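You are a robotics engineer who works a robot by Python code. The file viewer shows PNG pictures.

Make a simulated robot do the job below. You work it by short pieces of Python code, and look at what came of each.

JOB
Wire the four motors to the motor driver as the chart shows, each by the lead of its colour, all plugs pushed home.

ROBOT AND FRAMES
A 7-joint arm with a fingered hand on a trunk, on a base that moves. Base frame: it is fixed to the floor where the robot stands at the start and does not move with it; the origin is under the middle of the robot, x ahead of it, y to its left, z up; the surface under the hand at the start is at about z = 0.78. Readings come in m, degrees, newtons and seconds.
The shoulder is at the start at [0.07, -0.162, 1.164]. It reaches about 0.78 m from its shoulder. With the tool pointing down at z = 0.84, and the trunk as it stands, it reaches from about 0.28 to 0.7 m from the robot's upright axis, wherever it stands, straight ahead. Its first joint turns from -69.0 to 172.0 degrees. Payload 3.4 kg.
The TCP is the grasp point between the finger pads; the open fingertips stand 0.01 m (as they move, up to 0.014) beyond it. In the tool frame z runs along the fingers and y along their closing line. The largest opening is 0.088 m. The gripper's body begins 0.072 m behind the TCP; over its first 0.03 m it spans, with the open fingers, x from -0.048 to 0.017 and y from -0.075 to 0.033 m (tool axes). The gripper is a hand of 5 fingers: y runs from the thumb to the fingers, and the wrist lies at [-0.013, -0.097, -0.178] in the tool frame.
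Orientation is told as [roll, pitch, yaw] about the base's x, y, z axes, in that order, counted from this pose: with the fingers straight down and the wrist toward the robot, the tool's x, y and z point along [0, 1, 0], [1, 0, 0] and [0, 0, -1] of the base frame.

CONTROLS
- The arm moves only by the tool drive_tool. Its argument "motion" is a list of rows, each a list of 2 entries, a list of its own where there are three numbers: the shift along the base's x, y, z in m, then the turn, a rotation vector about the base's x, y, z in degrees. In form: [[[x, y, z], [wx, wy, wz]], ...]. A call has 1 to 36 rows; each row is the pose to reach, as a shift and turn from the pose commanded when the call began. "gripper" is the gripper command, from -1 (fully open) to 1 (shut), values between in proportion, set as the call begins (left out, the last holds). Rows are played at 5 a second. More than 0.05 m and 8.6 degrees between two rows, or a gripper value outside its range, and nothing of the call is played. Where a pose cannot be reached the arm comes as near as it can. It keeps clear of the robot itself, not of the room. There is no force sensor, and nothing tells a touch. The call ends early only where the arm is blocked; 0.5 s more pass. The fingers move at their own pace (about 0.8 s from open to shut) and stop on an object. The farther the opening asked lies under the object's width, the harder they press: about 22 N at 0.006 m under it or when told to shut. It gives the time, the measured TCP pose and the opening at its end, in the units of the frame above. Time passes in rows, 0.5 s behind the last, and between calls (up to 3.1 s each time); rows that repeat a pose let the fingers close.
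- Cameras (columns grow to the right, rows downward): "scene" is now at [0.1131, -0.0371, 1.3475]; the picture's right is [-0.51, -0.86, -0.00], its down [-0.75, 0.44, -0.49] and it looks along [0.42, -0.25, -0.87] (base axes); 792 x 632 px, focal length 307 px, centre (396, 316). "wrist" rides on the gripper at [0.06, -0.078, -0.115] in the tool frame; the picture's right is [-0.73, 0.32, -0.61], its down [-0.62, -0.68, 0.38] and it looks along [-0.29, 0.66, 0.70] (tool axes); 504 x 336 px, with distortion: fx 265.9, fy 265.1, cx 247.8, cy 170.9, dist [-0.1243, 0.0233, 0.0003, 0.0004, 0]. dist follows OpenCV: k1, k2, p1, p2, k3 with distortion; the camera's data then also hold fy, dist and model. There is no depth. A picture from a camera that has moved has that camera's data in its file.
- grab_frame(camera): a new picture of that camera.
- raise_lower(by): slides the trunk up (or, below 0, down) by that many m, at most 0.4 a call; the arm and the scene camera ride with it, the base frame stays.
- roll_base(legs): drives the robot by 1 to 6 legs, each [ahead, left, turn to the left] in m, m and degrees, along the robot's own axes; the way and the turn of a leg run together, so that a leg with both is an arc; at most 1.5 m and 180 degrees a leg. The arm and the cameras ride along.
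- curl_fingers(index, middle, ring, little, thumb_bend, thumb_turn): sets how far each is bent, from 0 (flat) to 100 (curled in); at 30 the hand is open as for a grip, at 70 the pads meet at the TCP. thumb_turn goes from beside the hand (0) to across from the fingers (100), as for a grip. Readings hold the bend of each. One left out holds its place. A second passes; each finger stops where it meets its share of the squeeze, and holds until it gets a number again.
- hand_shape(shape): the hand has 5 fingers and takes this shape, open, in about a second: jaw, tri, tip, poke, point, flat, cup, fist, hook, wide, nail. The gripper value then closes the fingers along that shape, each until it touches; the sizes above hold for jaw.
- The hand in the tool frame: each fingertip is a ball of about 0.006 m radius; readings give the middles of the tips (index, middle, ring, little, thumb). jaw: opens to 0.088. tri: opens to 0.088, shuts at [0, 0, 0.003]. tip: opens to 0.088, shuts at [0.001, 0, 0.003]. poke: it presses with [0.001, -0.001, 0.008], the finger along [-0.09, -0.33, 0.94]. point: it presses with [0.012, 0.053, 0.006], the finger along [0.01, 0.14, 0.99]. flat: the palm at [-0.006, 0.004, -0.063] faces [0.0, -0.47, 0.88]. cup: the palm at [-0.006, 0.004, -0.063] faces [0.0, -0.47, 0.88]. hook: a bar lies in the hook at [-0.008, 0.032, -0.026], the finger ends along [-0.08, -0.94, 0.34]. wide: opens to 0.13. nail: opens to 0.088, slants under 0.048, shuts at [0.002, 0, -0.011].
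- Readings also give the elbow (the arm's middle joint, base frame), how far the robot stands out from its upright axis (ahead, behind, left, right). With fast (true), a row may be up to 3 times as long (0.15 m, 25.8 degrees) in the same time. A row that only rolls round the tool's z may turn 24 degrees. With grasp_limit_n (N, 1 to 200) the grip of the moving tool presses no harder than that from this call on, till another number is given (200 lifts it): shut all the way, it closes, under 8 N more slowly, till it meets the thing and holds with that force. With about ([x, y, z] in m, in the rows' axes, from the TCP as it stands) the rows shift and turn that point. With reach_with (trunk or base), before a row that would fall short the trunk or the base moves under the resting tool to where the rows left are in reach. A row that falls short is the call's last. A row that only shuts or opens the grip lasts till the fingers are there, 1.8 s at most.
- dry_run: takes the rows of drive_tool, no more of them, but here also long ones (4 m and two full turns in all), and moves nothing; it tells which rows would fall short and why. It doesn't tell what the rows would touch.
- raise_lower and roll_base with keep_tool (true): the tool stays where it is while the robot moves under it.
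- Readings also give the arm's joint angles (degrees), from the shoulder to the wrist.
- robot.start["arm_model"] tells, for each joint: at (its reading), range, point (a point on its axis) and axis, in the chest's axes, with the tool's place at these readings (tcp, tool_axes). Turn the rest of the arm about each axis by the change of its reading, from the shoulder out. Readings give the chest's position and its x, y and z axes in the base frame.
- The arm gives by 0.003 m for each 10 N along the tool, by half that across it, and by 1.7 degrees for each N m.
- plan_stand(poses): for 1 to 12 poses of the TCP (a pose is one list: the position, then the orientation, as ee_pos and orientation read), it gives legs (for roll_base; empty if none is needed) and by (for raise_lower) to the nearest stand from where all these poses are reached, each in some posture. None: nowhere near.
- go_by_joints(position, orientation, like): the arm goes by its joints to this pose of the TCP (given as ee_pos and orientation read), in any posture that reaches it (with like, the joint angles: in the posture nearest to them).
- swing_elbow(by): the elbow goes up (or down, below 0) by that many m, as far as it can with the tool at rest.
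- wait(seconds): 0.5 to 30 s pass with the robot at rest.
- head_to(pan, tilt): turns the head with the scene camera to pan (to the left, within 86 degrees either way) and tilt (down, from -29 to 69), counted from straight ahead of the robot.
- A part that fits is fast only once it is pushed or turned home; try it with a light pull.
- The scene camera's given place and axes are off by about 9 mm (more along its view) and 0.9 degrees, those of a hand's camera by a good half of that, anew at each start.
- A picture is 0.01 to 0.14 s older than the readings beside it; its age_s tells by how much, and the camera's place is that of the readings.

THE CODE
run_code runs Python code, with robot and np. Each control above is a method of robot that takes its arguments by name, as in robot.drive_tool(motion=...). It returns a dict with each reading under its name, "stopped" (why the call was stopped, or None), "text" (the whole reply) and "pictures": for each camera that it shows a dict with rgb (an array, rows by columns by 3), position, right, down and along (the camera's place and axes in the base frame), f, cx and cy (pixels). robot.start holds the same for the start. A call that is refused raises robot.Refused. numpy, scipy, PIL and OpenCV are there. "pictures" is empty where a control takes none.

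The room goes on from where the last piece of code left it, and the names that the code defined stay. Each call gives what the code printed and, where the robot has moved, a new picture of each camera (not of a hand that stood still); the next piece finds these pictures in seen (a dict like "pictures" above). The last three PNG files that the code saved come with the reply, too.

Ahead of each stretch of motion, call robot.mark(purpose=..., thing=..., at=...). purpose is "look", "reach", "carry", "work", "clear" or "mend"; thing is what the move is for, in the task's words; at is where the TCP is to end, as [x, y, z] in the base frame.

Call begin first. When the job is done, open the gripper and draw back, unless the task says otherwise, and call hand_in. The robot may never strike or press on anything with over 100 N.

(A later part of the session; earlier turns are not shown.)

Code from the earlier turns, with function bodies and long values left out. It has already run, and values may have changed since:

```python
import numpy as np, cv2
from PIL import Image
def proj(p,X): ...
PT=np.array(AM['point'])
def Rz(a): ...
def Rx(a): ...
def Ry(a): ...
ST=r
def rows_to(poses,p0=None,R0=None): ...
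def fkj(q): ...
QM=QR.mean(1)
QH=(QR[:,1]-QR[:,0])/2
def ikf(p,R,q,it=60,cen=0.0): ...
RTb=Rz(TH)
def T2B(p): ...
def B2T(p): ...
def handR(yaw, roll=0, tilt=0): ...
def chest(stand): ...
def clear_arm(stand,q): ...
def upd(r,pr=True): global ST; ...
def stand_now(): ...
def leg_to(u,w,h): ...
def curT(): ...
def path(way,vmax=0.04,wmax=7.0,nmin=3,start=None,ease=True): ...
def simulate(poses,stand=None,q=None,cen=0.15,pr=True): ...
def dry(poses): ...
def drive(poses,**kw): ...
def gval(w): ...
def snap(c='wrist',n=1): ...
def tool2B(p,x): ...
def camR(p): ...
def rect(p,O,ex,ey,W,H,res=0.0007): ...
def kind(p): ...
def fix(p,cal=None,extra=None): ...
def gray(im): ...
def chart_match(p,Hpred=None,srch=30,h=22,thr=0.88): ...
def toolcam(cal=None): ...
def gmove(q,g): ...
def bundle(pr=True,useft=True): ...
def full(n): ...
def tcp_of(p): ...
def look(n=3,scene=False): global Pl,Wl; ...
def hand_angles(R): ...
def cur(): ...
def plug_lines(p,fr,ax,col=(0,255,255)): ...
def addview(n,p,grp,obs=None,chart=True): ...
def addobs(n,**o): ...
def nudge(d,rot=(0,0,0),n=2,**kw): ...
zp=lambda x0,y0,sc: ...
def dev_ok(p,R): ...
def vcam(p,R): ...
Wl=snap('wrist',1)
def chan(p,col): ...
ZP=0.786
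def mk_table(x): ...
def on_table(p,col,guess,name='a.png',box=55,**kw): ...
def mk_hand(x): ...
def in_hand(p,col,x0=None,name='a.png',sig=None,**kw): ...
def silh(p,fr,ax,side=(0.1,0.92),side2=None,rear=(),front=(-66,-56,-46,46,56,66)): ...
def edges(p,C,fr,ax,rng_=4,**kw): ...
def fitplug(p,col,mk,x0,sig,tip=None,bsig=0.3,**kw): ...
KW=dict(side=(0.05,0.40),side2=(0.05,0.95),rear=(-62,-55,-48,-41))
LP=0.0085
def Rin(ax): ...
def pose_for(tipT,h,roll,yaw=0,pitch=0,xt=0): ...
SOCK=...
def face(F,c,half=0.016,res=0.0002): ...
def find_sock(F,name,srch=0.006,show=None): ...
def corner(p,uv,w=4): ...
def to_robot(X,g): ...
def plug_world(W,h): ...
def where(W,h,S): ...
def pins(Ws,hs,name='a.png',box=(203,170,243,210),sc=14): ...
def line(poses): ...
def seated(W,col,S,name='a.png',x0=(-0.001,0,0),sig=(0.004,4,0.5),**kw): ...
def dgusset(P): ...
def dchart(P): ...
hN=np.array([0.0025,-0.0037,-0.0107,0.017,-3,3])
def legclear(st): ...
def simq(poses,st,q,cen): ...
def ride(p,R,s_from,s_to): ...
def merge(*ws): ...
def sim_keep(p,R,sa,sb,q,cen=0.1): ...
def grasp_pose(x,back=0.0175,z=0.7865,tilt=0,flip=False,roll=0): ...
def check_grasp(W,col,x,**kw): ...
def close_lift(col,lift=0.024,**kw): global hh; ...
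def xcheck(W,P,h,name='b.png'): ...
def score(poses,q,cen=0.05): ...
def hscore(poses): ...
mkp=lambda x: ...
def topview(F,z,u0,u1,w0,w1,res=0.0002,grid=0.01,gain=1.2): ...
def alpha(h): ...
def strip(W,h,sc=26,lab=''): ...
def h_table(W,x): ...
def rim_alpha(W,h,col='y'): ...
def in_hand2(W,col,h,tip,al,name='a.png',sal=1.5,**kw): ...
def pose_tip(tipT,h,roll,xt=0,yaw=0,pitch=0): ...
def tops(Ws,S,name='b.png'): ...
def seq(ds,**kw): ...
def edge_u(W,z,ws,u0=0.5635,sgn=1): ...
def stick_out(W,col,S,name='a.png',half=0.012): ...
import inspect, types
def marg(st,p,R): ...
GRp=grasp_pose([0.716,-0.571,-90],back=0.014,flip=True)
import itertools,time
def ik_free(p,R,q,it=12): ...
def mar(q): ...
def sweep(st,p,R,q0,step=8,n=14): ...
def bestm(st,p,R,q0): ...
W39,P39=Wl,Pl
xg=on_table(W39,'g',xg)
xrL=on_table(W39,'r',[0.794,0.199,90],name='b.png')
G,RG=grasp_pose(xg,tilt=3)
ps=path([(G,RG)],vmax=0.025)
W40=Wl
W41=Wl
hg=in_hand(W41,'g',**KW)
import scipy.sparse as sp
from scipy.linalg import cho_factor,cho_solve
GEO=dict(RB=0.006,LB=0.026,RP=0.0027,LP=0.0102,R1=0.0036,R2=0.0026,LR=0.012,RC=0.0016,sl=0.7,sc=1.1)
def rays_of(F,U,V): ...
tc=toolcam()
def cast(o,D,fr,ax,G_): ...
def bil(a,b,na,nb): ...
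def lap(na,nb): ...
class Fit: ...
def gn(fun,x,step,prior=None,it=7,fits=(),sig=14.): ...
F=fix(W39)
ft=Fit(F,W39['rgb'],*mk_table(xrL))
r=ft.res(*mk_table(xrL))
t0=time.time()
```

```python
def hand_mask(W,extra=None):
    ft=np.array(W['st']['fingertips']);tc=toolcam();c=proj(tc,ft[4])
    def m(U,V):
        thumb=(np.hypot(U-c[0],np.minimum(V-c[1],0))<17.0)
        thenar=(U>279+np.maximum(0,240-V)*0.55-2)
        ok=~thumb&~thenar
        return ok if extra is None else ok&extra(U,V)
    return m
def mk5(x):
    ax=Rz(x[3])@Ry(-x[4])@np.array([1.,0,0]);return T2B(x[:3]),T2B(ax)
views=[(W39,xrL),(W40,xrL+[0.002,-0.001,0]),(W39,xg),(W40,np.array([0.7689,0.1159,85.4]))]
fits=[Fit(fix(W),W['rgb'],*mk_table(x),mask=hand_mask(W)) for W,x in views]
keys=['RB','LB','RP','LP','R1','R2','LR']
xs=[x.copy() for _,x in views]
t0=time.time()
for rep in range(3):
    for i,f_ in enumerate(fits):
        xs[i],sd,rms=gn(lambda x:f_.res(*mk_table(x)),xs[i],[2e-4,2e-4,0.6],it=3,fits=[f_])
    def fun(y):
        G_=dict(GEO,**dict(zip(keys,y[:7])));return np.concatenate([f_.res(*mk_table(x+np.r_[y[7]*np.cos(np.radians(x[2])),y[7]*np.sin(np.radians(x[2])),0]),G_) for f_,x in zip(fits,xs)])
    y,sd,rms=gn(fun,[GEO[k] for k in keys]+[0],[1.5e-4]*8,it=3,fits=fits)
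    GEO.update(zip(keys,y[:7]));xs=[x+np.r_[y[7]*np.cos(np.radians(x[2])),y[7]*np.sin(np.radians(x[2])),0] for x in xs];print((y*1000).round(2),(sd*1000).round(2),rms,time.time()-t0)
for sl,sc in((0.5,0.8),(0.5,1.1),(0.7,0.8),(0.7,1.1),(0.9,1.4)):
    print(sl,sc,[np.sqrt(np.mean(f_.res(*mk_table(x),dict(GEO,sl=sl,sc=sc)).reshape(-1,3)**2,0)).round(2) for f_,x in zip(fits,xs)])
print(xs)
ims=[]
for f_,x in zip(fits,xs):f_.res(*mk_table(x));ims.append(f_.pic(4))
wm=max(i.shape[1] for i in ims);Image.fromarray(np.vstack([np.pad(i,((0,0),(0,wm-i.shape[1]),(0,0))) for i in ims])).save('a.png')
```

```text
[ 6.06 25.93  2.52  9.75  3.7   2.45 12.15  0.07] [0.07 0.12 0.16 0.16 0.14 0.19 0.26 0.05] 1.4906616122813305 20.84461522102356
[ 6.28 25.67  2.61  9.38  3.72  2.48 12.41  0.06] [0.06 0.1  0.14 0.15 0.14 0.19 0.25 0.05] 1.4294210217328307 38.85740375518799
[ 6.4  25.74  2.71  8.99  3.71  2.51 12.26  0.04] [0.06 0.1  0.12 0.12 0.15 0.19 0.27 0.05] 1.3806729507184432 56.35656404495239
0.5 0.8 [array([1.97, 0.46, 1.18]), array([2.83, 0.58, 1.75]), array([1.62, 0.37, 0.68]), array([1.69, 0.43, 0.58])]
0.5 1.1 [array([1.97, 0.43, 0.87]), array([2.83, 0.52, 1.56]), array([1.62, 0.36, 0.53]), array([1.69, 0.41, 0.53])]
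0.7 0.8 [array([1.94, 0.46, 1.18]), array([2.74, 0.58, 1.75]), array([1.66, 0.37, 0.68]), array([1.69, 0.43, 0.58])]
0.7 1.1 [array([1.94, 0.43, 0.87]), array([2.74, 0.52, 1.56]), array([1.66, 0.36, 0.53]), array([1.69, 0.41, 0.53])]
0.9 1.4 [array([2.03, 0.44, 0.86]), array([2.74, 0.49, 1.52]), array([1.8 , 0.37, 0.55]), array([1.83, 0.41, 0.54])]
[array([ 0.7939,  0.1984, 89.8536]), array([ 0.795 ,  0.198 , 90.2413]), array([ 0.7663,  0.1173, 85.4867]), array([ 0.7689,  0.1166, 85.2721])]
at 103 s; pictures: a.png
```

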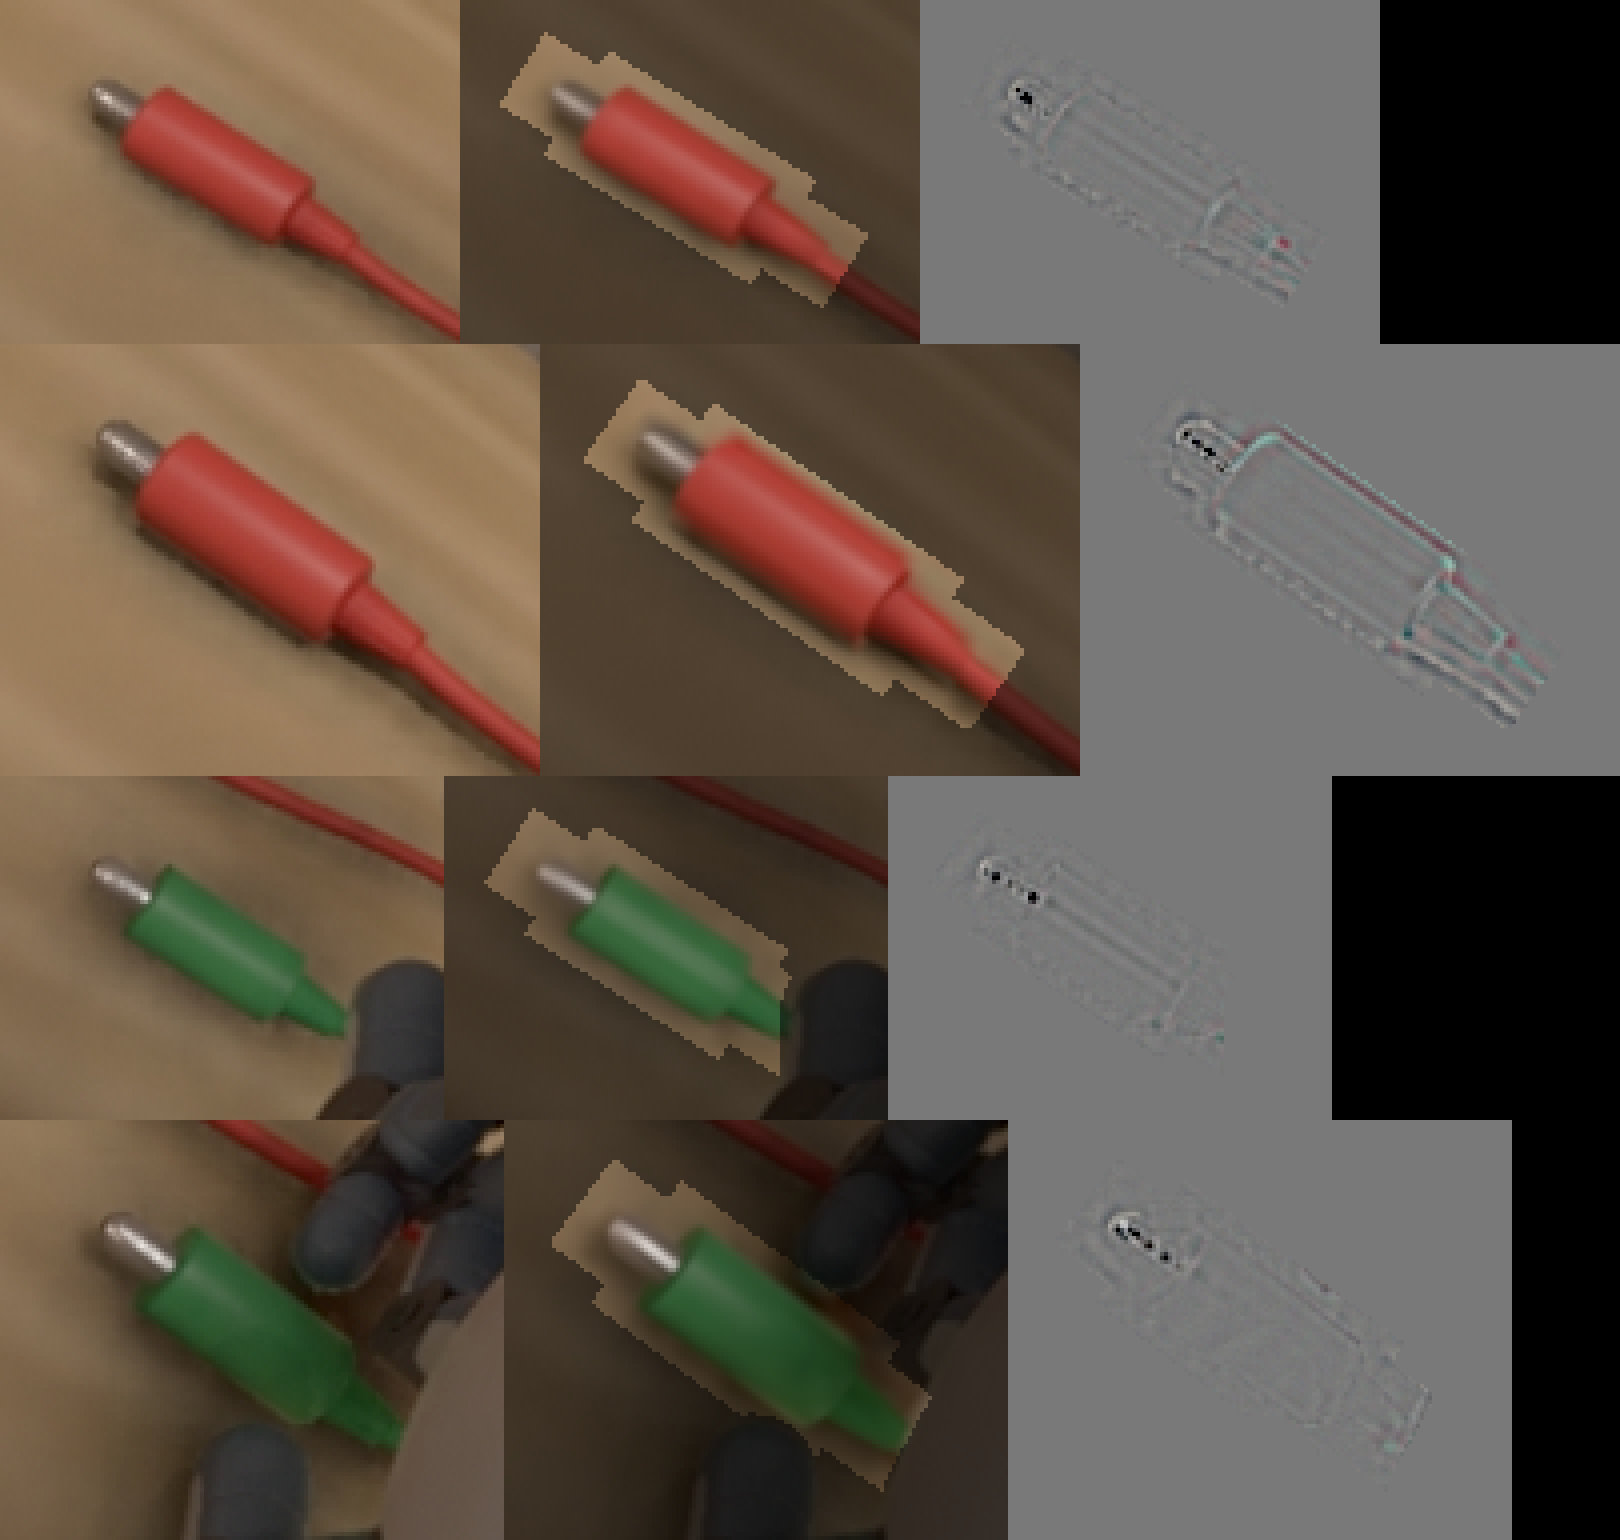

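```python
def cast(o,D,fr,ax,G_):
    v=o-fr;m=v-ax*(v@ax);m/=np.linalg.norm(m);n=np.cross(ax,m);B=np.array([ax,n,m]);O=B@v;d=D@B.T
    N=len(d);T=np.full(N,9.);part=np.zeros(N,int);dd=d[:,1]**2+d[:,2]**2;od=O[1]*d[:,1]+O[2]*d[:,2];oo=O[1]**2+O[2]**2
    def put(t,ok,k):
        ok=ok&(t<T)&(t>0);T[ok]=t[ok];part[ok]=k
    def cone(s0,s1,r0,r1,k):
        kk=(r1-r0)/(s1-s0);ro=r0+kk*(O[0]-s0);a=dd-(kk*d[:,0])**2;b=od-ro*kk*d[:,0];c=oo-ro*ro
        q=b*b-a*c;t=(-b-np.sqrt(np.maximum(q,0)))/a;s=O[0]+t*d[:,0];put(t,(q>0)&(s>=s0)&(s<=s1),k)
    def disc(s,r,k):
        t=(s-O[0])/(d[:,0]+1e-12);put(t,oo+2*t*od+t*t*dd<r*r,k)
    L=G_['LB'];RB_=G_['RB'];b1=max(G_['B1'],1e-5);b2=max(G_['B2'],1e-5)
    cone(-L+b2,-b1,RB_,RB_,1);cone(-b1,0,RB_,RB_-b1,7);cone(-L,-L+b2,RB_-b2,RB_,8);disc(0,RB_-b1,2);disc(-L,RB_-b2,3)
    sp_=G_['LP']-G_['RP'];cone(0,sp_,G_['RP'],G_['RP'],4)
    Oc=O-[sp_,0,0];b=d@Oc;q=b*b-(Oc@Oc-G_['RP']**2);put(-b-np.sqrt(np.maximum(q,0)),q>0,4)
    cone(-L-G_['LR'],-L,G_['R2'],G_['R1'],5);disc(-L-G_['LR'],G_['R2'],5);cone(-L-G_['LR']-0.008,-L-G_['LR'],G_['RC'],G_['RC'],6)
    part[part>=7]=1
    X=O+T[:,None]*d;return part,X
GEO.update(RB=0.006,LB=0.026,RP=0.0025,LP=0.0098,B1=0.0004,B2=0.0004,sl=0.6,sc=1.2)
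def res2(s,fr,ax,G_=None):
    G_=G_ or GEO;part,X=cast(s.F['position'],s.D,fr,ax,G_);I,Wt=s.bg[0].copy(),s.bg[1].copy();L=G_['LB']
    for k,(s0,s1,r) in {1:(-L,0,G_['RB']),2:(0,0,G_['RB']),3:(0,0,G_['RB']),4:(0,G_['LP'],G_['RP']),5:(-L-G_['LR'],-L,G_['R1']),6:(-L-G_['LR']-.008,-L-G_['LR'],G_['RC'])}.items():
        m=part==k;a=(X[m,0]-s0)/(s1-s0) if s1>s0 else (X[m,2]+r)/(2*r)
        i,w=bil(a,(X[m,1]+r)/(2*r),*s.shp[k]);I[m]=i+s.off[k];Wt[m]=w
    B=sp.csr_matrix((Wt.ravel(),I.ravel(),np.arange(0,I.size+1,4)),shape=(len(I),s.off[-1]));out=[]
    for sg,ch,rg in((G_['sl'],[0],2),(G_['sc'],[1,2],15)):
        A=s.blur(sg)@B;Aw=sp.diags(s.w)@A;c=cho_solve(cho_factor((A.T@Aw).toarray()+rg*s.Reg),Aw.T@s.y[:,ch]);out.append(A@c)
    s.pred=np.hstack(out);s.r=(s.pred-s.y)*[1,2,2];return (s.r*np.sqrt(s.w)[:,None]).ravel()
Fit.res=res2
xs[1]=on_table(W40,'r',xs[0],name='b.png');xs[1][1]+=0.0004
views=[(W,x) for (W,_),x in zip(views,xs)]
fits=[Fit(fix(W),W['rgb'],*mk_table(x),mask=hand_mask(W)) for W,x in views]
keys=['RB','LB','RP','LP','R1','R2','LR','B1','B2'];t0=time.time()
sh=lambda x,d:x+np.r_[d*np.cos(np.radians(x[2])),d*np.sin(np.radians(x[2])),0]
for rep in range(3):
    for i,f_ in enumerate(fits):
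        xs[i],sd,rms=gn(lambda x:f_.res(*mk_table(x)),xs[i],[2e-4,2e-4,0.6],it=4,fits=[f_])
    def fun(y):
        G_=dict(GEO,**dict(zip(keys,y[:-1])));return np.concatenate([f_.res(*mk_table(sh(x,y[-1])),G_) for f_,x in zip(fits,xs)])
    y,sd,rms=gn(fun,[GEO[k] for k in keys]+[0],[1.5e-4]*10,it=2,fits=fits)
    GEO.update(zip(keys,y[:-1]));xs=[sh(x,y[-1]) for x in xs];print((y*1000).round(2),(sd*1000).round(2),rms,time.time()-t0)
for f_,x in zip(fits,xs):
    y,sd,rms=gn(lambda x:f_.res(*mk5(x)),[x[0],x[1],ZP,x[2],3],[2e-4,2e-4,3e-4,0.6,1],prior=lambda x:np.array([(x[2]-ZP)/0.0007]),it=6,fits=[f_]);print(y,sd,rms)
```

```text
edge bias 0.62 plug [ 0.7971  0.1984 90.1448] rms 0.08 30
[ 6.19 26.12  2.47  9.4   3.81  2.3  11.64  0.32  0.57 -0.05] [0.03 0.1  0.14 0.15 0.1  0.1  0.22 0.13 0.17 0.05] 1.4432578086447756 23.151612520217896
[ 6.25 26.12  2.47  9.14  3.81  2.33 11.21  0.24  0.56 -0.02] [0.03 0.09 0.13 0.13 0.1  0.1  0.22 0.13 0.17 0.05] 1.4258805051309171 43.905234575271606
[ 6.26 26.1   2.48  9.01  3.8   2.43 10.77  0.2   0.57 -0.01] [0.03 0.09 0.13 0.11 0.1  0.1  0.22 0.13 0.17 0.05] 1.4204225946582982 64.52992987632751
[ 0.7944  0.1987  0.7853 89.8059  0.1819] [0.0003 0.0002 0.0004 0.6279 0.9004] 1.4774013175012506
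[ 0.7972  0.1986  0.7862 89.4228 -0.0043] [0.0002 0.0001 0.0002 0.4746 0.5343] 1.7190406944489383
[ 0.7665  0.1172  0.7856 86.731   2.3391] [0.0003 0.0002 0.0006 0.6705 1.1795] 1.0994904486058201
[ 0.7686  0.1167  0.7864 85.8775 -0.0276] [0.0003 0.0002 0.0005 0.5633 0.7642] 1.1765362753310604
at 103 s; pictures: b.png
```

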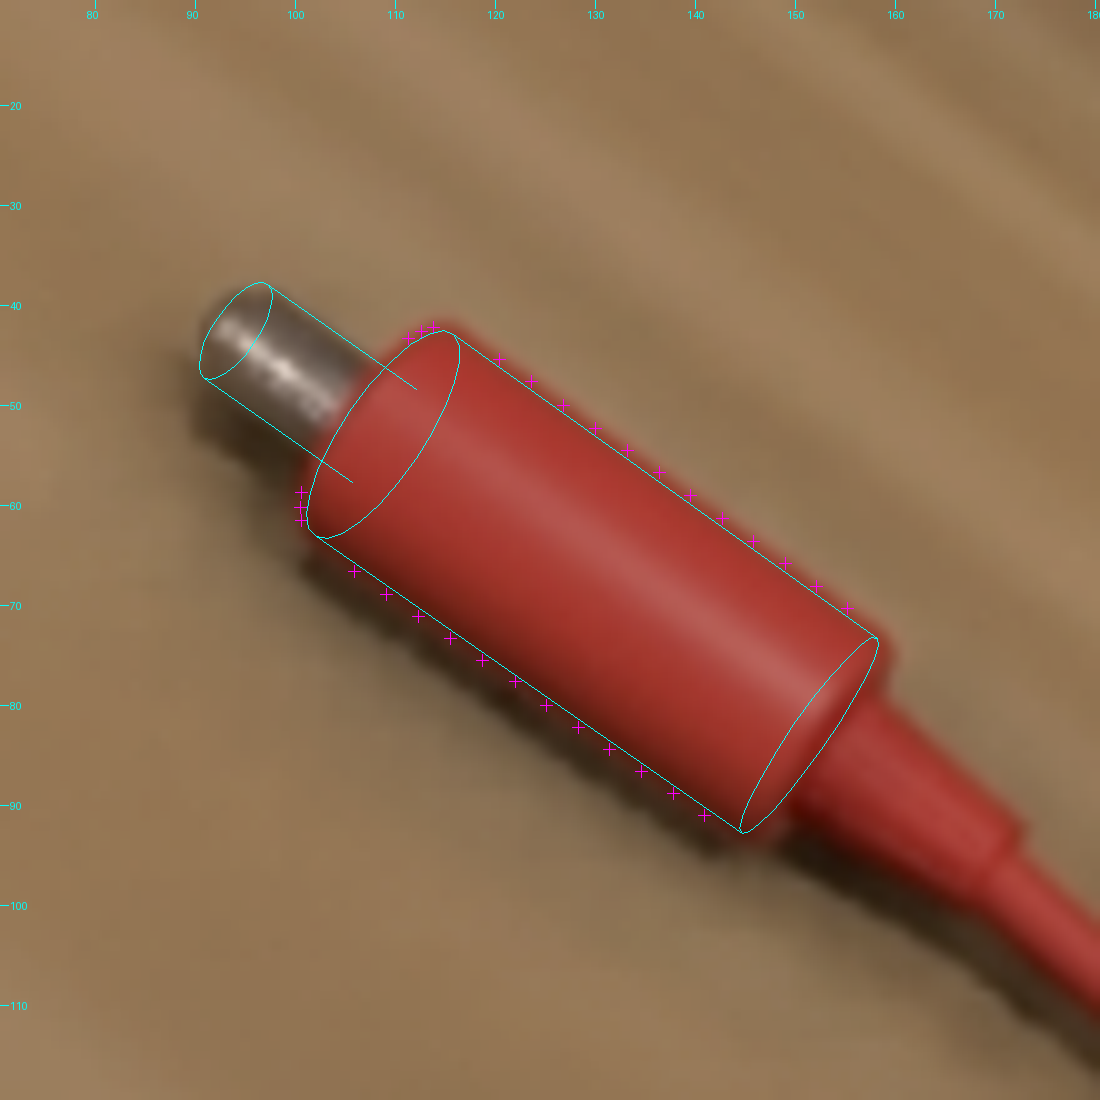

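```python
GEO.update(LR=0.011,LP=0.0092)
def held(W,h,name='a.png',extra=None,it=7,more=()):
    ft=np.array(W['st']['fingertips']);mid=(ft[0]+ft[4])/2;tc=toolcam();h=np.array(h,float)
    f_=Fit(tc,W['rgb'],*mk_hand(h),mask=hand_mask(W,extra),cell=4)
    pr=lambda x:np.r_[(x[0]-mid[0])/0.0002,(x[1]-mid[1]-0.0005)/0.001,(x[2]-mid[2])/0.001]
    x,sd,rms=gn(lambda x:f_.res(*mk_hand(x)),h,[2e-4,2e-4,2e-4,2e-4,0.7,0.7],prior=pr,it=it,fits=[f_])
    fr,ax=mk_hand(x);print('held',(x[:4]*1000).round(1),x[4:].round(1),'sd',(sd[:4]*1000).round(1),sd[4:].round(1),'mid',(mid*1000).round(1),'rms %.2f'%rms,'tip',((fr+LP*ax)*1000).round(1),'alpha %.1f'%alpha(x))
    if name:Image.fromarray(f_.pic(4)).save(name)
    return x
h1=held(W41,hg);h2=held(W41,[0.002,-0.003,-0.0104,0.0185,0,-3],name='b.png')
```

```text
held [ 2.  -2.2 -9.9 19.1] [-3.5 -0.2] sd [0.2 0.3 0.4 0.3] [0.5 0.6] mid [  2.   -3.3 -10.4] rms 1.50 tip [29.6 -3.9 -9.9] alpha 17.9
held [ 2.  -2.2 -9.9 19.1] [-2.5 -1.6] sd [0.2 0.3 0.3 0.3] [0.4 0.6] mid [  2.   -3.3 -10.4] rms 1.46 tip [29.6 -3.4 -9.1] alpha 16.0
at 103 s; pictures: a.png, b.png
```

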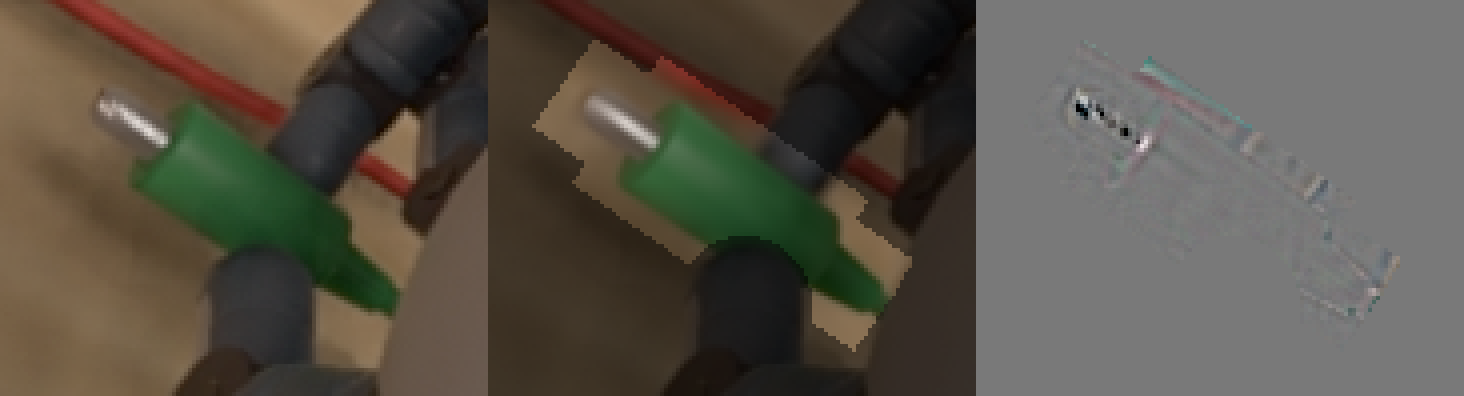

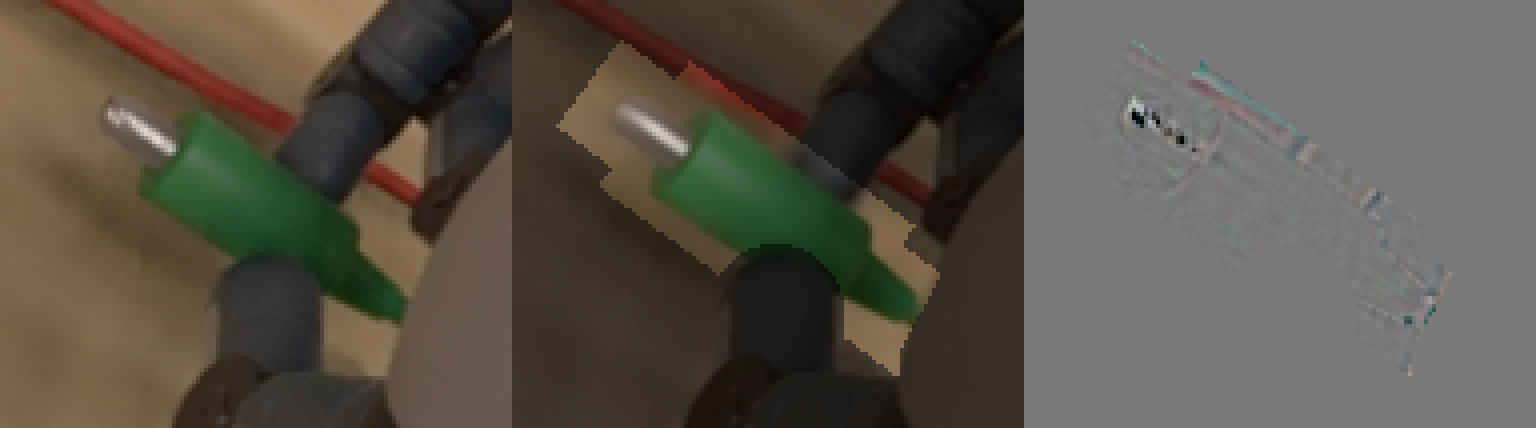

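```python
hg=(h1+h2)/2
up=lambda P,dz:(P[0]+np.array([0,0,dz]),P[1])
def ins(S,roll,d,h=hN,xt=0):return pose_for(np.array(S)+[d,0,0],h,roll,xt=xt)
def run(ways,st,q,start,cen=0.015,pr=False):
    out={}
    for nm,way in ways:
        ps=path(way,vmax=0.06,wmax=12,start=start,ease=False);qs=[]
        c,Rc=chest(st);wm=99;we=0;sf=9;ch=9
        for p,R in ps:
            q,e=ikf(Rc.T@(p-c),Rc.T@R,q,20,cen*1.6);we=max(we,e);m=mar(q)
            if m<wm:wm=m;jm=int(np.argmin(QH-np.abs(q-QM)))+1
        cl=clear_arm(st,q);start=way[-1];out[nm]=(wm,we,jm,cl['self'],cl['chart'])
        if pr:print('  ',nm,'m %.0f (j%d) e %.4f self %.3f chart %.3f'%(wm,jm,we,cl['self'],cl['chart']),q.round(0))
    return q,out
P_=lambda u,w,z,*a:(np.array([u,w,z]),handR(*a))
def seqA(D,Y):
    Dn=(np.array([D[0],D[1],0.775]),handR(Y));Rg=(Dn[0],handR(Y-180));BR=grasp_pose([0.659,-0.401,-90],tilt=8,roll=3)
    return [('M2',[P_(0.52,-0.31,0.93,-50,30),ins(SOCK['M2'],50,-0.05),ins(SOCK['M2'],50,0.01)]),
     ('GR',[P_(0.52,-0.17,0.9,-90,50),P_(0.62,-0.4,0.95,-40,15),up(GRp,0.06),GRp]),
     ('down',[up(GRp,0.1),P_(0.6,-0.4,0.96,Y/2),up(Dn,0.1),Dn]),
     ('regrip',[up(Dn,0.04),P_(D[0],D[1],0.83,Y-60),P_(D[0],D[1],0.83,Y-120),up(Rg,0.04),Rg]),
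     ('CLAW',[up(Rg,0.04),ins(SOCK['CLAW'],35,-0.05),ins(SOCK['CLAW'],35,0.01)]),
     ('BR',[P_(0.52,-0.58,0.9,-90,35),P_(0.6,-0.45,0.95,-140,25),up(BR,0.08),BR])]
p0,R0=curT();st0=stand_now();q0=np.array(ST['joint angles'])
C1=P_(0.69,-0.12,0.93,-25,15)
q1,o=run([('lift',[(p0+[0,-0.01,0.04],R0),C1])],st0,q0,(p0,R0),pr=True)
t0=time.time()
for st in [(0.17,-0.30,30,1.25),(0.19,-0.30,15,1.24),(0.17,-0.33,30,1.30)]:
  for D,Y in (((0.45,-0.6),20),((0.47,-0.45),20),((0.42,-0.62),30)):
    print(st,D,Y);run(seqA(D,Y),st,q1,ride(*C1,st0,st),pr=True)
print(time.time()-t0)
```

```text
lift m 1 (j6) e 0.0000 self 0.109 chart 0.139 [ 104.   60. -118.  112. -110.   80.  -67.]
(0.17, -0.3, 30, 1.25) (0.45, -0.6) 20
   M2 m 0 (j6) e 0.0002 self 0.077 chart 0.077 [  62.   38. -105.  105. -122.   53.   17.]
   GR m 0 (j6) e 0.0474 self 0.125 chart 0.335 [  14.   78.  -67.   85. -164.   24.  -74.]
   down m 0 (j5) e 0.1045 self 0.084 chart 0.335 [ 103.  144. -147.  109. -153.    5. -159.]
   regrip m 0 (j3) e 0.1287 self 0.127 chart 0.335 [  46.   82. -117.  103.  -93.   55.   28.]
   CLAW m 20 (j6) e 0.0000 self 0.130 chart 0.335 [  28.   95.  -93.  108. -110.   32.  -36.]
   BR m 0 (j6) e 0.0423 self 0.084 chart 0.295 [  66.   42. -116.   56.  -62.   76.   38.]
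(0.17, -0.3, 30, 1.25) (0.47, -0.45) 20
   M2 m 0 (j6) e 0.0002 self 0.077 chart 0.077 [  62.   38. -105.  105. -122.   53.   17.]
   GR m 0 (j6) e 0.0474 self 0.125 chart 0.335 [  14.   78.  -67.   85. -164.   24.  -74.]
   down m 0 (j5) e 0.2641 self 0.095 chart 0.308 [   3.   79.  -87.  140. -164.   71.  -67.]
   regrip m 0 (j4) e 0.2246 self 0.112 chart 0.264 [  60.   64. -121.  107.  -90.   60.   50.]
   CLAW m 15 (j6) e 0.0000 self 0.130 chart 0.335 [  38.   96. -101.  108. -110.   33.  -37.]
   BR m 0 (j6) e 0.0385 self 0.084 chart 0.295 [  66.   42. -116.   56.  -62.   75.   38.]
(0.17, -0.3, 30, 1.25) (0.42, -0.62) 30
   M2 m 0 (j6) e 0.0002 self 0.077 chart 0.077 [  62.   38. -105.  105. -122.   53.   17.]
   GR m 0 (j6) e 0.0474 self 0.125 chart 0.335 [  14.   78.  -67.   85. -164.   24.  -74.]
   down m 0 (j5) e 0.1275 self 0.092 chart 0.335 [  95.  139. -147.  105. -161.   -9. -154.]
   regrip m 0 (j3) e 0.1485 self 0.128 chart 0.335 [  46.   84. -123.  108. -105.   53.   30.]
   CLAW m 21 (j4) e 0.0000 self 0.130 chart 0.335 [  30.   95.  -95.  108. -110.   33.  -36.]
   BR m 0 (j6) e 0.0414 self 0.084 chart 0.295 [  66.   42. -116.   56.  -62.   76.   38.]
(0.19, -0.3, 15, 1.24) (0.45, -0.6) 20
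   M2 m 0 (j6) e 0.0000 self 0.050 chart 0.077 [  67.   20. -110.  100. -117.   55.   14.]
   GR m 0 (j5) e 0.0112 self 0.116 chart 0.360 [  51.   68. -100.   88. -164.   29.  -87.]
   down m 0 (j4) e 0.1379 self 0.101 chart 0.360 [ 108.  133. -147.  118. -158.   13. -156.]
   regrip m 0 (j3) e 0.1815 self 0.120 chart 0.360 [  63.   71. -125.  106.  -97.   66.   32.]
   CLAW m 8 (j6) e 0.0000 self 0.128 chart 0.360 [  51.   85. -100.  112. -114.   51.  -39.]
   BR m 0 (j6) e 0.0260 self 0.057 chart 0.300 [  70.   23. -122.   51.  -60.   78.   38.]
(0.19, -0.3, 15, 1.24) (0.47, -0.45) 20
   M2 m 0 (j6) e 0.0000 self 0.050 chart 0.077 [  67.   20. -110.  100. -117.   55.   14.]
   GR m 0 (j5) e 0.0112 self 0.116 chart 0.360 [  51.   68. -100.   88. -164.   29.  -87.]
   down m 0 (j4) e 0.1787 self 0.070 chart 0.319 [ -11.   70.  -60.  136. -164.   59.  -95.]
   regrip m 0 (j5) e 0.2875 self 0.092 chart 0.264 [  68.   47. -126.  107.  -89.   66.   52.]
   CLAW m 11 (j6) e 0.0000 self 0.128 chart 0.360 [  60.   85. -109.  112. -113.   51.  -38.]
   BR m 0 (j6) e 0.0215 self 0.057 chart 0.300 [  70.   23. -122.   51.  -60.   78.   38.]
(0.19, -0.3, 15, 1.24) (0.42, -0.62) 30
   M2 m 0 (j6) e 0.0000 self 0.050 chart 0.077 [  67.   20. -110.  100. -117.   55.   14.]
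   GR m 0 (j5) e 0.0112 self 0.116 chart 0.360 [  51.   68. -100.   88. -164.   29.  -87.]
   down m 0 (j4) e 0.1346 self 0.110 chart 0.360 [  98.  125. -147.  113. -157.   -1. -160.]
   regrip m 0 (j3) e 0.1451 self 0.123 chart 0.360 [  60.   74. -126.  111. -108.   67.   31.]
   CLAW m 7 (j6) e 0.0000 self 0.128 chart 0.360 [  51.   85. -100.  112. -114.   51.  -39.]
   BR m 0 (j6) e 0.0260 self 0.057 chart 0.300 [  70.   23. -122.   51.  -60.   78.   38.]
(0.17, -0.33, 30, 1.3) (0.45, -0.6) 20
   M2 m 1 (j6) e 0.0000 self 0.063 chart 0.077 [  56.   30. -103.   91. -122.   49.   12.]
   GR m 0 (j5) e 0.0450 self 0.112 chart 0.384 [  -2.   62.  -39.   76. -164.   26.  -98.]
   down m 0 (j5) e 0.1317 self 0.073 chart 0.384 [ -63.   31.   13.  101. -150.    7. -169.]
   regrip m 0 (j1) e 0.3100 self 0.085 chart 0.354 [  82.   34.  147.  115. -164.    7. -172.]
   CLAW m 0 (j3) e 0.3230 self 0.091 chart 0.384 [ -38.   42.   19.  102. -134.   79.  -65.]
   BR m 0 (j1) e 0.2979 self 0.077 chart 0.379 [-66. 147.  12.  72. -17.  49.  22.]
(0.17, -0.33, 30, 1.3) (0.47, -0.45) 20
   M2 m 1 (j6) e 0.0000 self 0.063 chart 0.077 [  56.   30. -103.   91. -122.   49.   12.]
   GR m 0 (j5) e 0.0450 self 0.112 chart 0.384 [  -2.   62.  -39.   76. -164.   26.  -98.]
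   down m 0 (j5) e 0.0692 self 0.027 chart 0.331 [ -46.    9.   11.  114. -164.   33. -172.]
   regrip m 0 (j5) e 0.3148 self 0.101 chart 0.264 [  46.   55. -108.   96.  -92.   62.   49.]
   CLAW m 15 (j6) e 0.0000 self 0.128 chart 0.384 [  35.   85. -102.  102. -118.   32.  -26.]
   BR m 0 (j6) e 0.0088 self 0.060 chart 0.278 [  55.   29. -107.   33.  -65.   79.   30.]
(0.17, -0.33, 30, 1.3) (0.42, -0.62) 30
   M2 m 1 (j6) e 0.0000 self 0.063 chart 0.077 [  56.   30. -103.   91. -122.   49.   12.]
   GR m 0 (j5) e 0.0450 self 0.112 chart 0.384 [  -2.   62.  -39.   76. -164.   26.  -98.]
   down m 0 (j5) e 0.3820 self 0.085 chart 0.384 [ -66.   39.    8.   96. -162.   -6. -158.]
   regrip m 0 (j1) e 0.3128 self 0.075 chart 0.326 [  75.   27.  147.  121. -164.   22. -172.]
   CLAW m 0 (j3) e 0.3059 self 0.091 chart 0.384 [ -38.   41.   19.  102. -134.   79.  -65.]
   BR m 0 (j1) e 0.2979 self 0.077 chart 0.379 [-66. 147.  12.  72. -17.  49.  22.]
4.633491516113281
at 103 s; pictures: none, as the robot has not moved
```

```python
def ik_all(st,p,R,n=24):
    """closed form by elbow swivel: all branches of the wrist, shoulder branch as now"""
    c,Rc=chest(st);pl=Rc.T@(np.array(p)-c);Rl=Rc.T@R
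    if np.linalg.norm(pl+Rl@np.array([-0.013,-0.097,-0.178])-PT[1])>0.563:return []
    return sweep_all(pl,Rl)
wrapd=lambda a:(np.array(a)+180)%360-180
def sweep_all(pl,Rl,q0=(50,60,-90,90,-100,50,0),step=10,n=16):
    q,e=ik_free(pl,Rl,q0,60)
    if e>5e-4:return []
    if q[3]<0:return []
    out=[q]
    for sg in (1,-1):
        qq=q.copy();v0=None
        for i in range(n):
            Jf=fkj(qq)[3];wr=fkj(qq)[2][5]
            v=np.linalg.svd(Jf)[2][-1];v=v/max(np.linalg.norm(v[:3]),0.25)
            if v0 is None:v=v*sg
            elif v@v0<0:v=-v
            v0=v;qq,e=ik_free(pl,Rl,qq+step*v,6)
            if e>1e-3 or np.min((QH-np.abs(qq-QM))[:4])<-3:break
            out.append(qq)
    res=[]
    for q in out:
        for b in (0,1):
            r=q.copy()
            if b:r[4]+=180;r[5]*=-1;r[6]+=180
            r[4]=wrapd(r[4]);r[6]=wrapd(r[6]);res.append(r)
    return res
def bm(st,p,R,br=0,chk=True):
    o=[q for q in ik_all(st,p,R) if br==0 or q[5]*br>0];o.sort(key=lambda q:-mar(q))
    for q in o[:10]:
        if not chk:return mar(q),q
        cl=clear_arm(st,q)
        if cl['self']>0.01 and cl['chart']>0.02 and cl['dev']>0.01 and cl['table']>0.02:return mar(q),q
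    return -99,None
q=np.array([50,60,-90,90,-100,50,0.]);r=q+[0,0,0,0,180,-100,180];print(fkj(q)[0]-fkj(r)[0])
t0=time.time()
for st in [(0.17,-0.33,30,1.28),(0.12,-0.36,15,1.28),(0.15,-0.36,0,1.28),(0.10,-0.36,30,1.28),(0.17,-0.33,30,1.36)]:
    print(st,'GR',[(round(m),None if q is None else q.round(0).astype(int).tolist()) for m,q in (bm(st,*GRp,b) for b in (1,-1))])
    for D in ((0.47,-0.3),(0.47,-0.45),(0.47,-0.62),(0.38,-0.62),(0.58,-0.33)):
        p=np.array([*D,0.775]);print('    ',D,'set',[[round(bm(st,p,handR(Y),b)[0]) for b in (1,-1)] for Y in (-20,0,30,60)],'grip',[round(bm(st,p,handR(Y-180),1)[0]) for Y in (-20,0,30,60)])
print(time.time()-t0)
```

```text
[-0.     -0.0001 -0.    ]
(0.17, -0.33, 30, 1.28) GR [(10, [-15, 40, 9, 81, -154, 39, -153]), (55, [19, 72, -73, 81, 1, -26, 108])]
     (0.47, -0.3) set [[-1, -1], [13, 13], [5, 26], [10, 28]] grip [35, 28, 19, 13]
     (0.47, -0.45) set [[14, 17], [13, 23], [23, 26], [31, 31]] grip [38, 28, 20, 11]
     (0.47, -0.62) set [[15, 19], [26, 21], [36, 18], [44, 19]] grip [34, 31, 26, 18]
     (0.38, -0.62) set [[11, 11], [16, 16], [23, 22], [13, 13]] grip [47, 42, 31, 19]
     (0.58, -0.33) set [[5, 5], [3, 21], [-3, 32], [23, 41]] grip [27, 21, 14, 12]
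(0.12, -0.36, 15, 1.28) GR [(12, [36, 47, -67, 63, -152, 31, -121]), (53, [45, 48, -85, 63, 27, -28, 72])]
     (0.47, -0.3) set [[-1, -1], [11, 11], [-8, 26], [7, 41]] grip [26, 19, 10, 7]
     (0.47, -0.45) set [[12, 15], [0, 26], [6, 31], [29, 37]] grip [25, 21, 15, 10]
     (0.47, -0.62) set [[-3, 30], [12, 36], [38, 43], [53, 41]] grip [22, 18, 13, 10]
     (0.38, -0.62) set [[12, 22], [24, 29], [36, 36], [42, 24]] grip [29, 25, 17, 9]
     (0.58, -0.33) set [[9, 9], [5, 17], [-6, 37], [22, 56]] grip [-99, -99, -99, -99]
(0.15, -0.36, 0, 1.28) GR [(12, [51, 34, -91, 61, -152, 31, -114]), (50, [51, 34, -91, 61, 28, -31, 66])]
     (0.47, -0.3) set [[-99, -99], [5, 5], [-7, 24], [5, 41]] grip [24, -99, -99, -99]
     (0.47, -0.45) set [[15, 17], [1, 27], [2, 33], [26, 38]] grip [23, 18, 12, 8]
     (0.47, -0.62) set [[-5, 28], [7, 35], [30, 41], [51, 51]] grip [20, 16, 12, 6]
     (0.38, -0.62) set [[10, 25], [19, 28], [33, 33], [40, 40]] grip [25, 18, 11, 5]
     (0.58, -0.33) set [[9, 9], [6, 16], [-6, 35], [21, 47]] grip [-99, -99, -99, -99]
(0.1, -0.36, 30, 1.28) GR [(15, [8, 52, -25, 65, -149, 32, -136]), (60, [38, 63, -87, 65, 20, -21, 92])]
     (0.47, -0.3) set [[1, -2], [13, 13], [-7, 27], [10, 37]] grip [30, 24, 15, 11]
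     (0.47, -0.45) set [[8, 14], [1, 26], [13, 31], [33, 37]] grip [31, 23, 17, 11]
     (0.47, -0.62) set [[2, 24], [19, 34], [46, 25], [55, 25]] grip [26, 23, 21, 17]
     (0.38, -0.62) set [[15, 15], [23, 23], [34, 27], [45, 19]] grip [39, 32, 25, 15]
     (0.58, -0.33) set [[11, 11], [2, 20], [-5, 37], [17, 55]] grip [15, -99, -99, 5]
(0.17, -0.33, 30, 1.36) GR [(14, [45, 53, -130, 57, 150, 25, -8]), (55, [4, 51, -42, 57, 6, -16, 79])]
     (0.47, -0.3) set [[10, 10], [24, 26], [12, 42], [17, 49]] grip [37, 30, 21, 15]
     (0.47, -0.45) set [[20, 30], [20, 32], [30, 44], [51, 52]] grip [40, 33, 24, 16]
     (0.47, -0.62) set [[21, 28], [35, 25], [42, 18], [46, 28]] grip [34, 33, 32, 27]
     (0.38, -0.62) set [[22, 20], [27, 20], [32, 15], [39, 20]] grip [47, 45, 36, 27]
     (0.58, -0.33) set [[16, 19], [9, 32], [3, 47], [30, 62]] grip [25, 17, 13, 12]
10.702467918395996
at 103 s; pictures: none, as the robot has not moved
```

```python
SA=(0.17,-0.33,30,1.27)
p0,R0=curT();st0=stand_now()
pr_,Rr=ride(p0+[0,-0.01,0.02],R0,st0,SA);print(pr_,dev_ok(pr_,Rr),leg_to(*SA[:3]),legclear(SA))
for t in (0.25,0.5,0.75,1):
    s_=tuple(np.array(st0)+(np.array(SA)-np.array(st0))*[t,t,t,1]);print({k:round(float(v),3) for k,v in clear_arm(s_,np.array(ST['joint angles'])).items()})
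nudge([0,-0.01,0.02],n=1,grasp_limit_n=10)
upd(robot.raise_lower(by=float(SA[3]-stand_now()[3])))
upd(robot.roll_base(legs=[leg_to(*SA[:3])]))
print(stand_now());look(4,True);W42,P42=Wl,Pl
hg=held(W42,hg)
```

```text
[ 0.7951 -0.1366  0.9148] {'chart': 0.191, 'table': 0.138, 'wall': 0.064, 'dev': 0.129} [-0.08086109084721804, -0.17944961843818677, -2.8999999999999986] 0.07867688594230501
{'chart': 0.129, 'table': 0.242, 'wall': 0.173, 'dev': 0.147, 'self': 0.051}
{'chart': 0.139, 'table': 0.242, 'wall': 0.166, 'dev': 0.16, 'self': 0.051}
{'chart': 0.153, 'table': 0.242, 'wall': 0.159, 'dev': 0.159, 'self': 0.051}
{'chart': 0.174, 'table': 0.242, 'wall': 0.152, 'dev': 0.161, 'self': 0.051}
t 103.3 stop None T [0.7652 0.0894 0.8189] ori [3.2, -0.3, 3.1] w 0.0068 q [78.1, 22.2, -107.7, 64.9, -132.8, 63.5, -78.1] elbT [ 0.587 -0.15   1.106] base [0.1615, -0.1149, 40.3] chest 1.174
t 105.3 stop None T [0.7659 0.0886 0.9127] ori [3.2, -0.3, 3.1] w 0.0061 q [79.1, 22.1, -109.3, 65.2, -131.6, 63.0, -77.4] elbT [ 0.587 -0.149  1.203] base [0.1615, -0.1149, 40.3] chest 1.269
t 107.3 stop None T [ 0.8019 -0.1385  0.9158] ori [3.4, -0.2, 0.3] w 0.0061 q [79.1, 22.2, -109.3, 65.4, -131.6, 63.0, -77.4] elbT [ 0.613 -0.366  1.204] base [0.2121, -0.3074, 38.1] chest 1.2681
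(np.float64(0.1755068495705598), np.float64(-0.3342887460771255), 30.700000000000003, np.float64(1.2681))
tcpT [ 0.8003 -0.1394  0.9142] hand [-7.07 -0.25  3.07]
held [  2.4  -2.  -10.4  19. ] [-3.8 -0.4] sd [0.2 0.2 0.3 0.2] [0.3 0.4] mid [  2.4  -2.3 -11.2] rms 1.55 tip [ 29.9  -3.8 -10.2] alpha 17.7
at 108 s; pictures: scene, wrist, a.png
```

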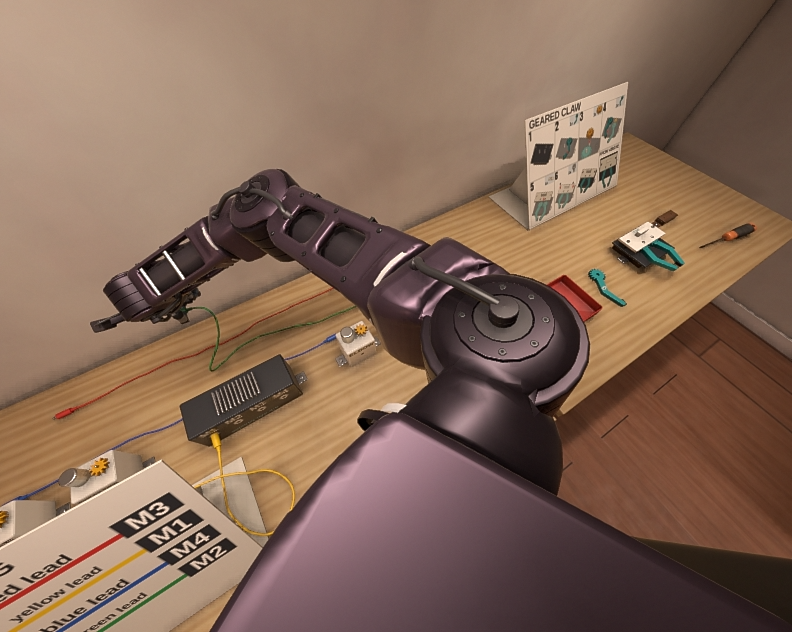

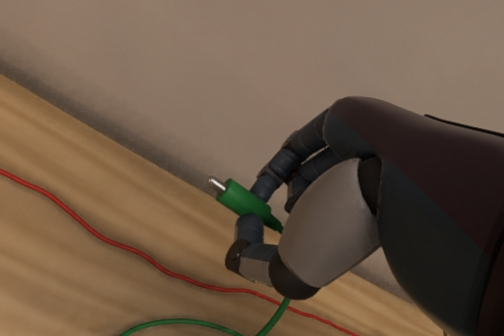

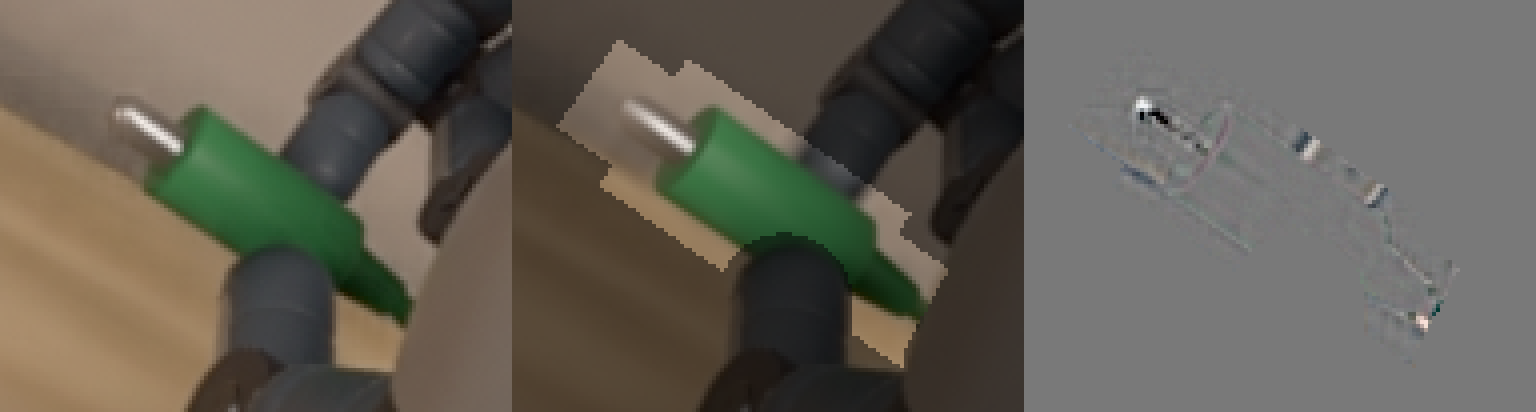

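```python
F=fix(P42);sh_=[]
for n in ('M2','M3','M4','ELBOW'):
    uv,mv,X=find_sock(F,n,show=sh_);print(n,round(mv,2),((X-np.array(SOCK[n]))*1000).round(1))
Image.fromarray(np.hstack(sh_)).save('b.png')
Image.fromarray(topview(F,0.783,0.36,0.88,-0.5,0.22,res=0.0007,grid=0.05)).save('a.png')
S2=np.array(SOCK['M2'])
p0,R0=curT()
pre=pose_for(S2+[-0.045,0,0.004],hg,45,xt=14)
way=[P_(0.72,-0.22,0.93,-35,22),P_(0.58,-0.31,0.925,-55,38,3),P_(0.465,-0.26,0.88,-75,45,10),pre]
ps=path(way,vmax=0.045,wmax=8);simulate(ps,cen=0.015);dry(ps)
V=vcam(T2B(pre[0]),RTb@pre[1]);print(B2T(V['position']),[proj(V,T2B(SOCK[n])).round(0) for n in ('M1','M2','M3','M4')])
```

```text
M2 0.91 [ 0.  -0.4  2.3]
M3 0.91 [ 0.  -0.5  2.9]
M4 0.9 [ 0.  -0.4  3. ]
ELBOW 0.91 [0.  0.6 3.6]
sim n 17 err 0.0000 marg 1 {'a_chart': 0.018, 'a_table': 0.18, 'a_wall': 0.144, 'a_dev': 0.136, 'a_self': 0.049, 'h_chart': 0.028, 'h_table': 0.023, 'h_wall': 0.062, 'h_dev': 0.039} q [  55.   23. -106.  108. -143.   76.   51.]
dry: every row is in reach
[ 0.5235 -0.1672  0.9558] [array([ 84., 225.]), array([121., 141.]), array([166.,  51.]), array([214., -35.])]
at 108 s; pictures: scene, wrist, b.png, a.png
```

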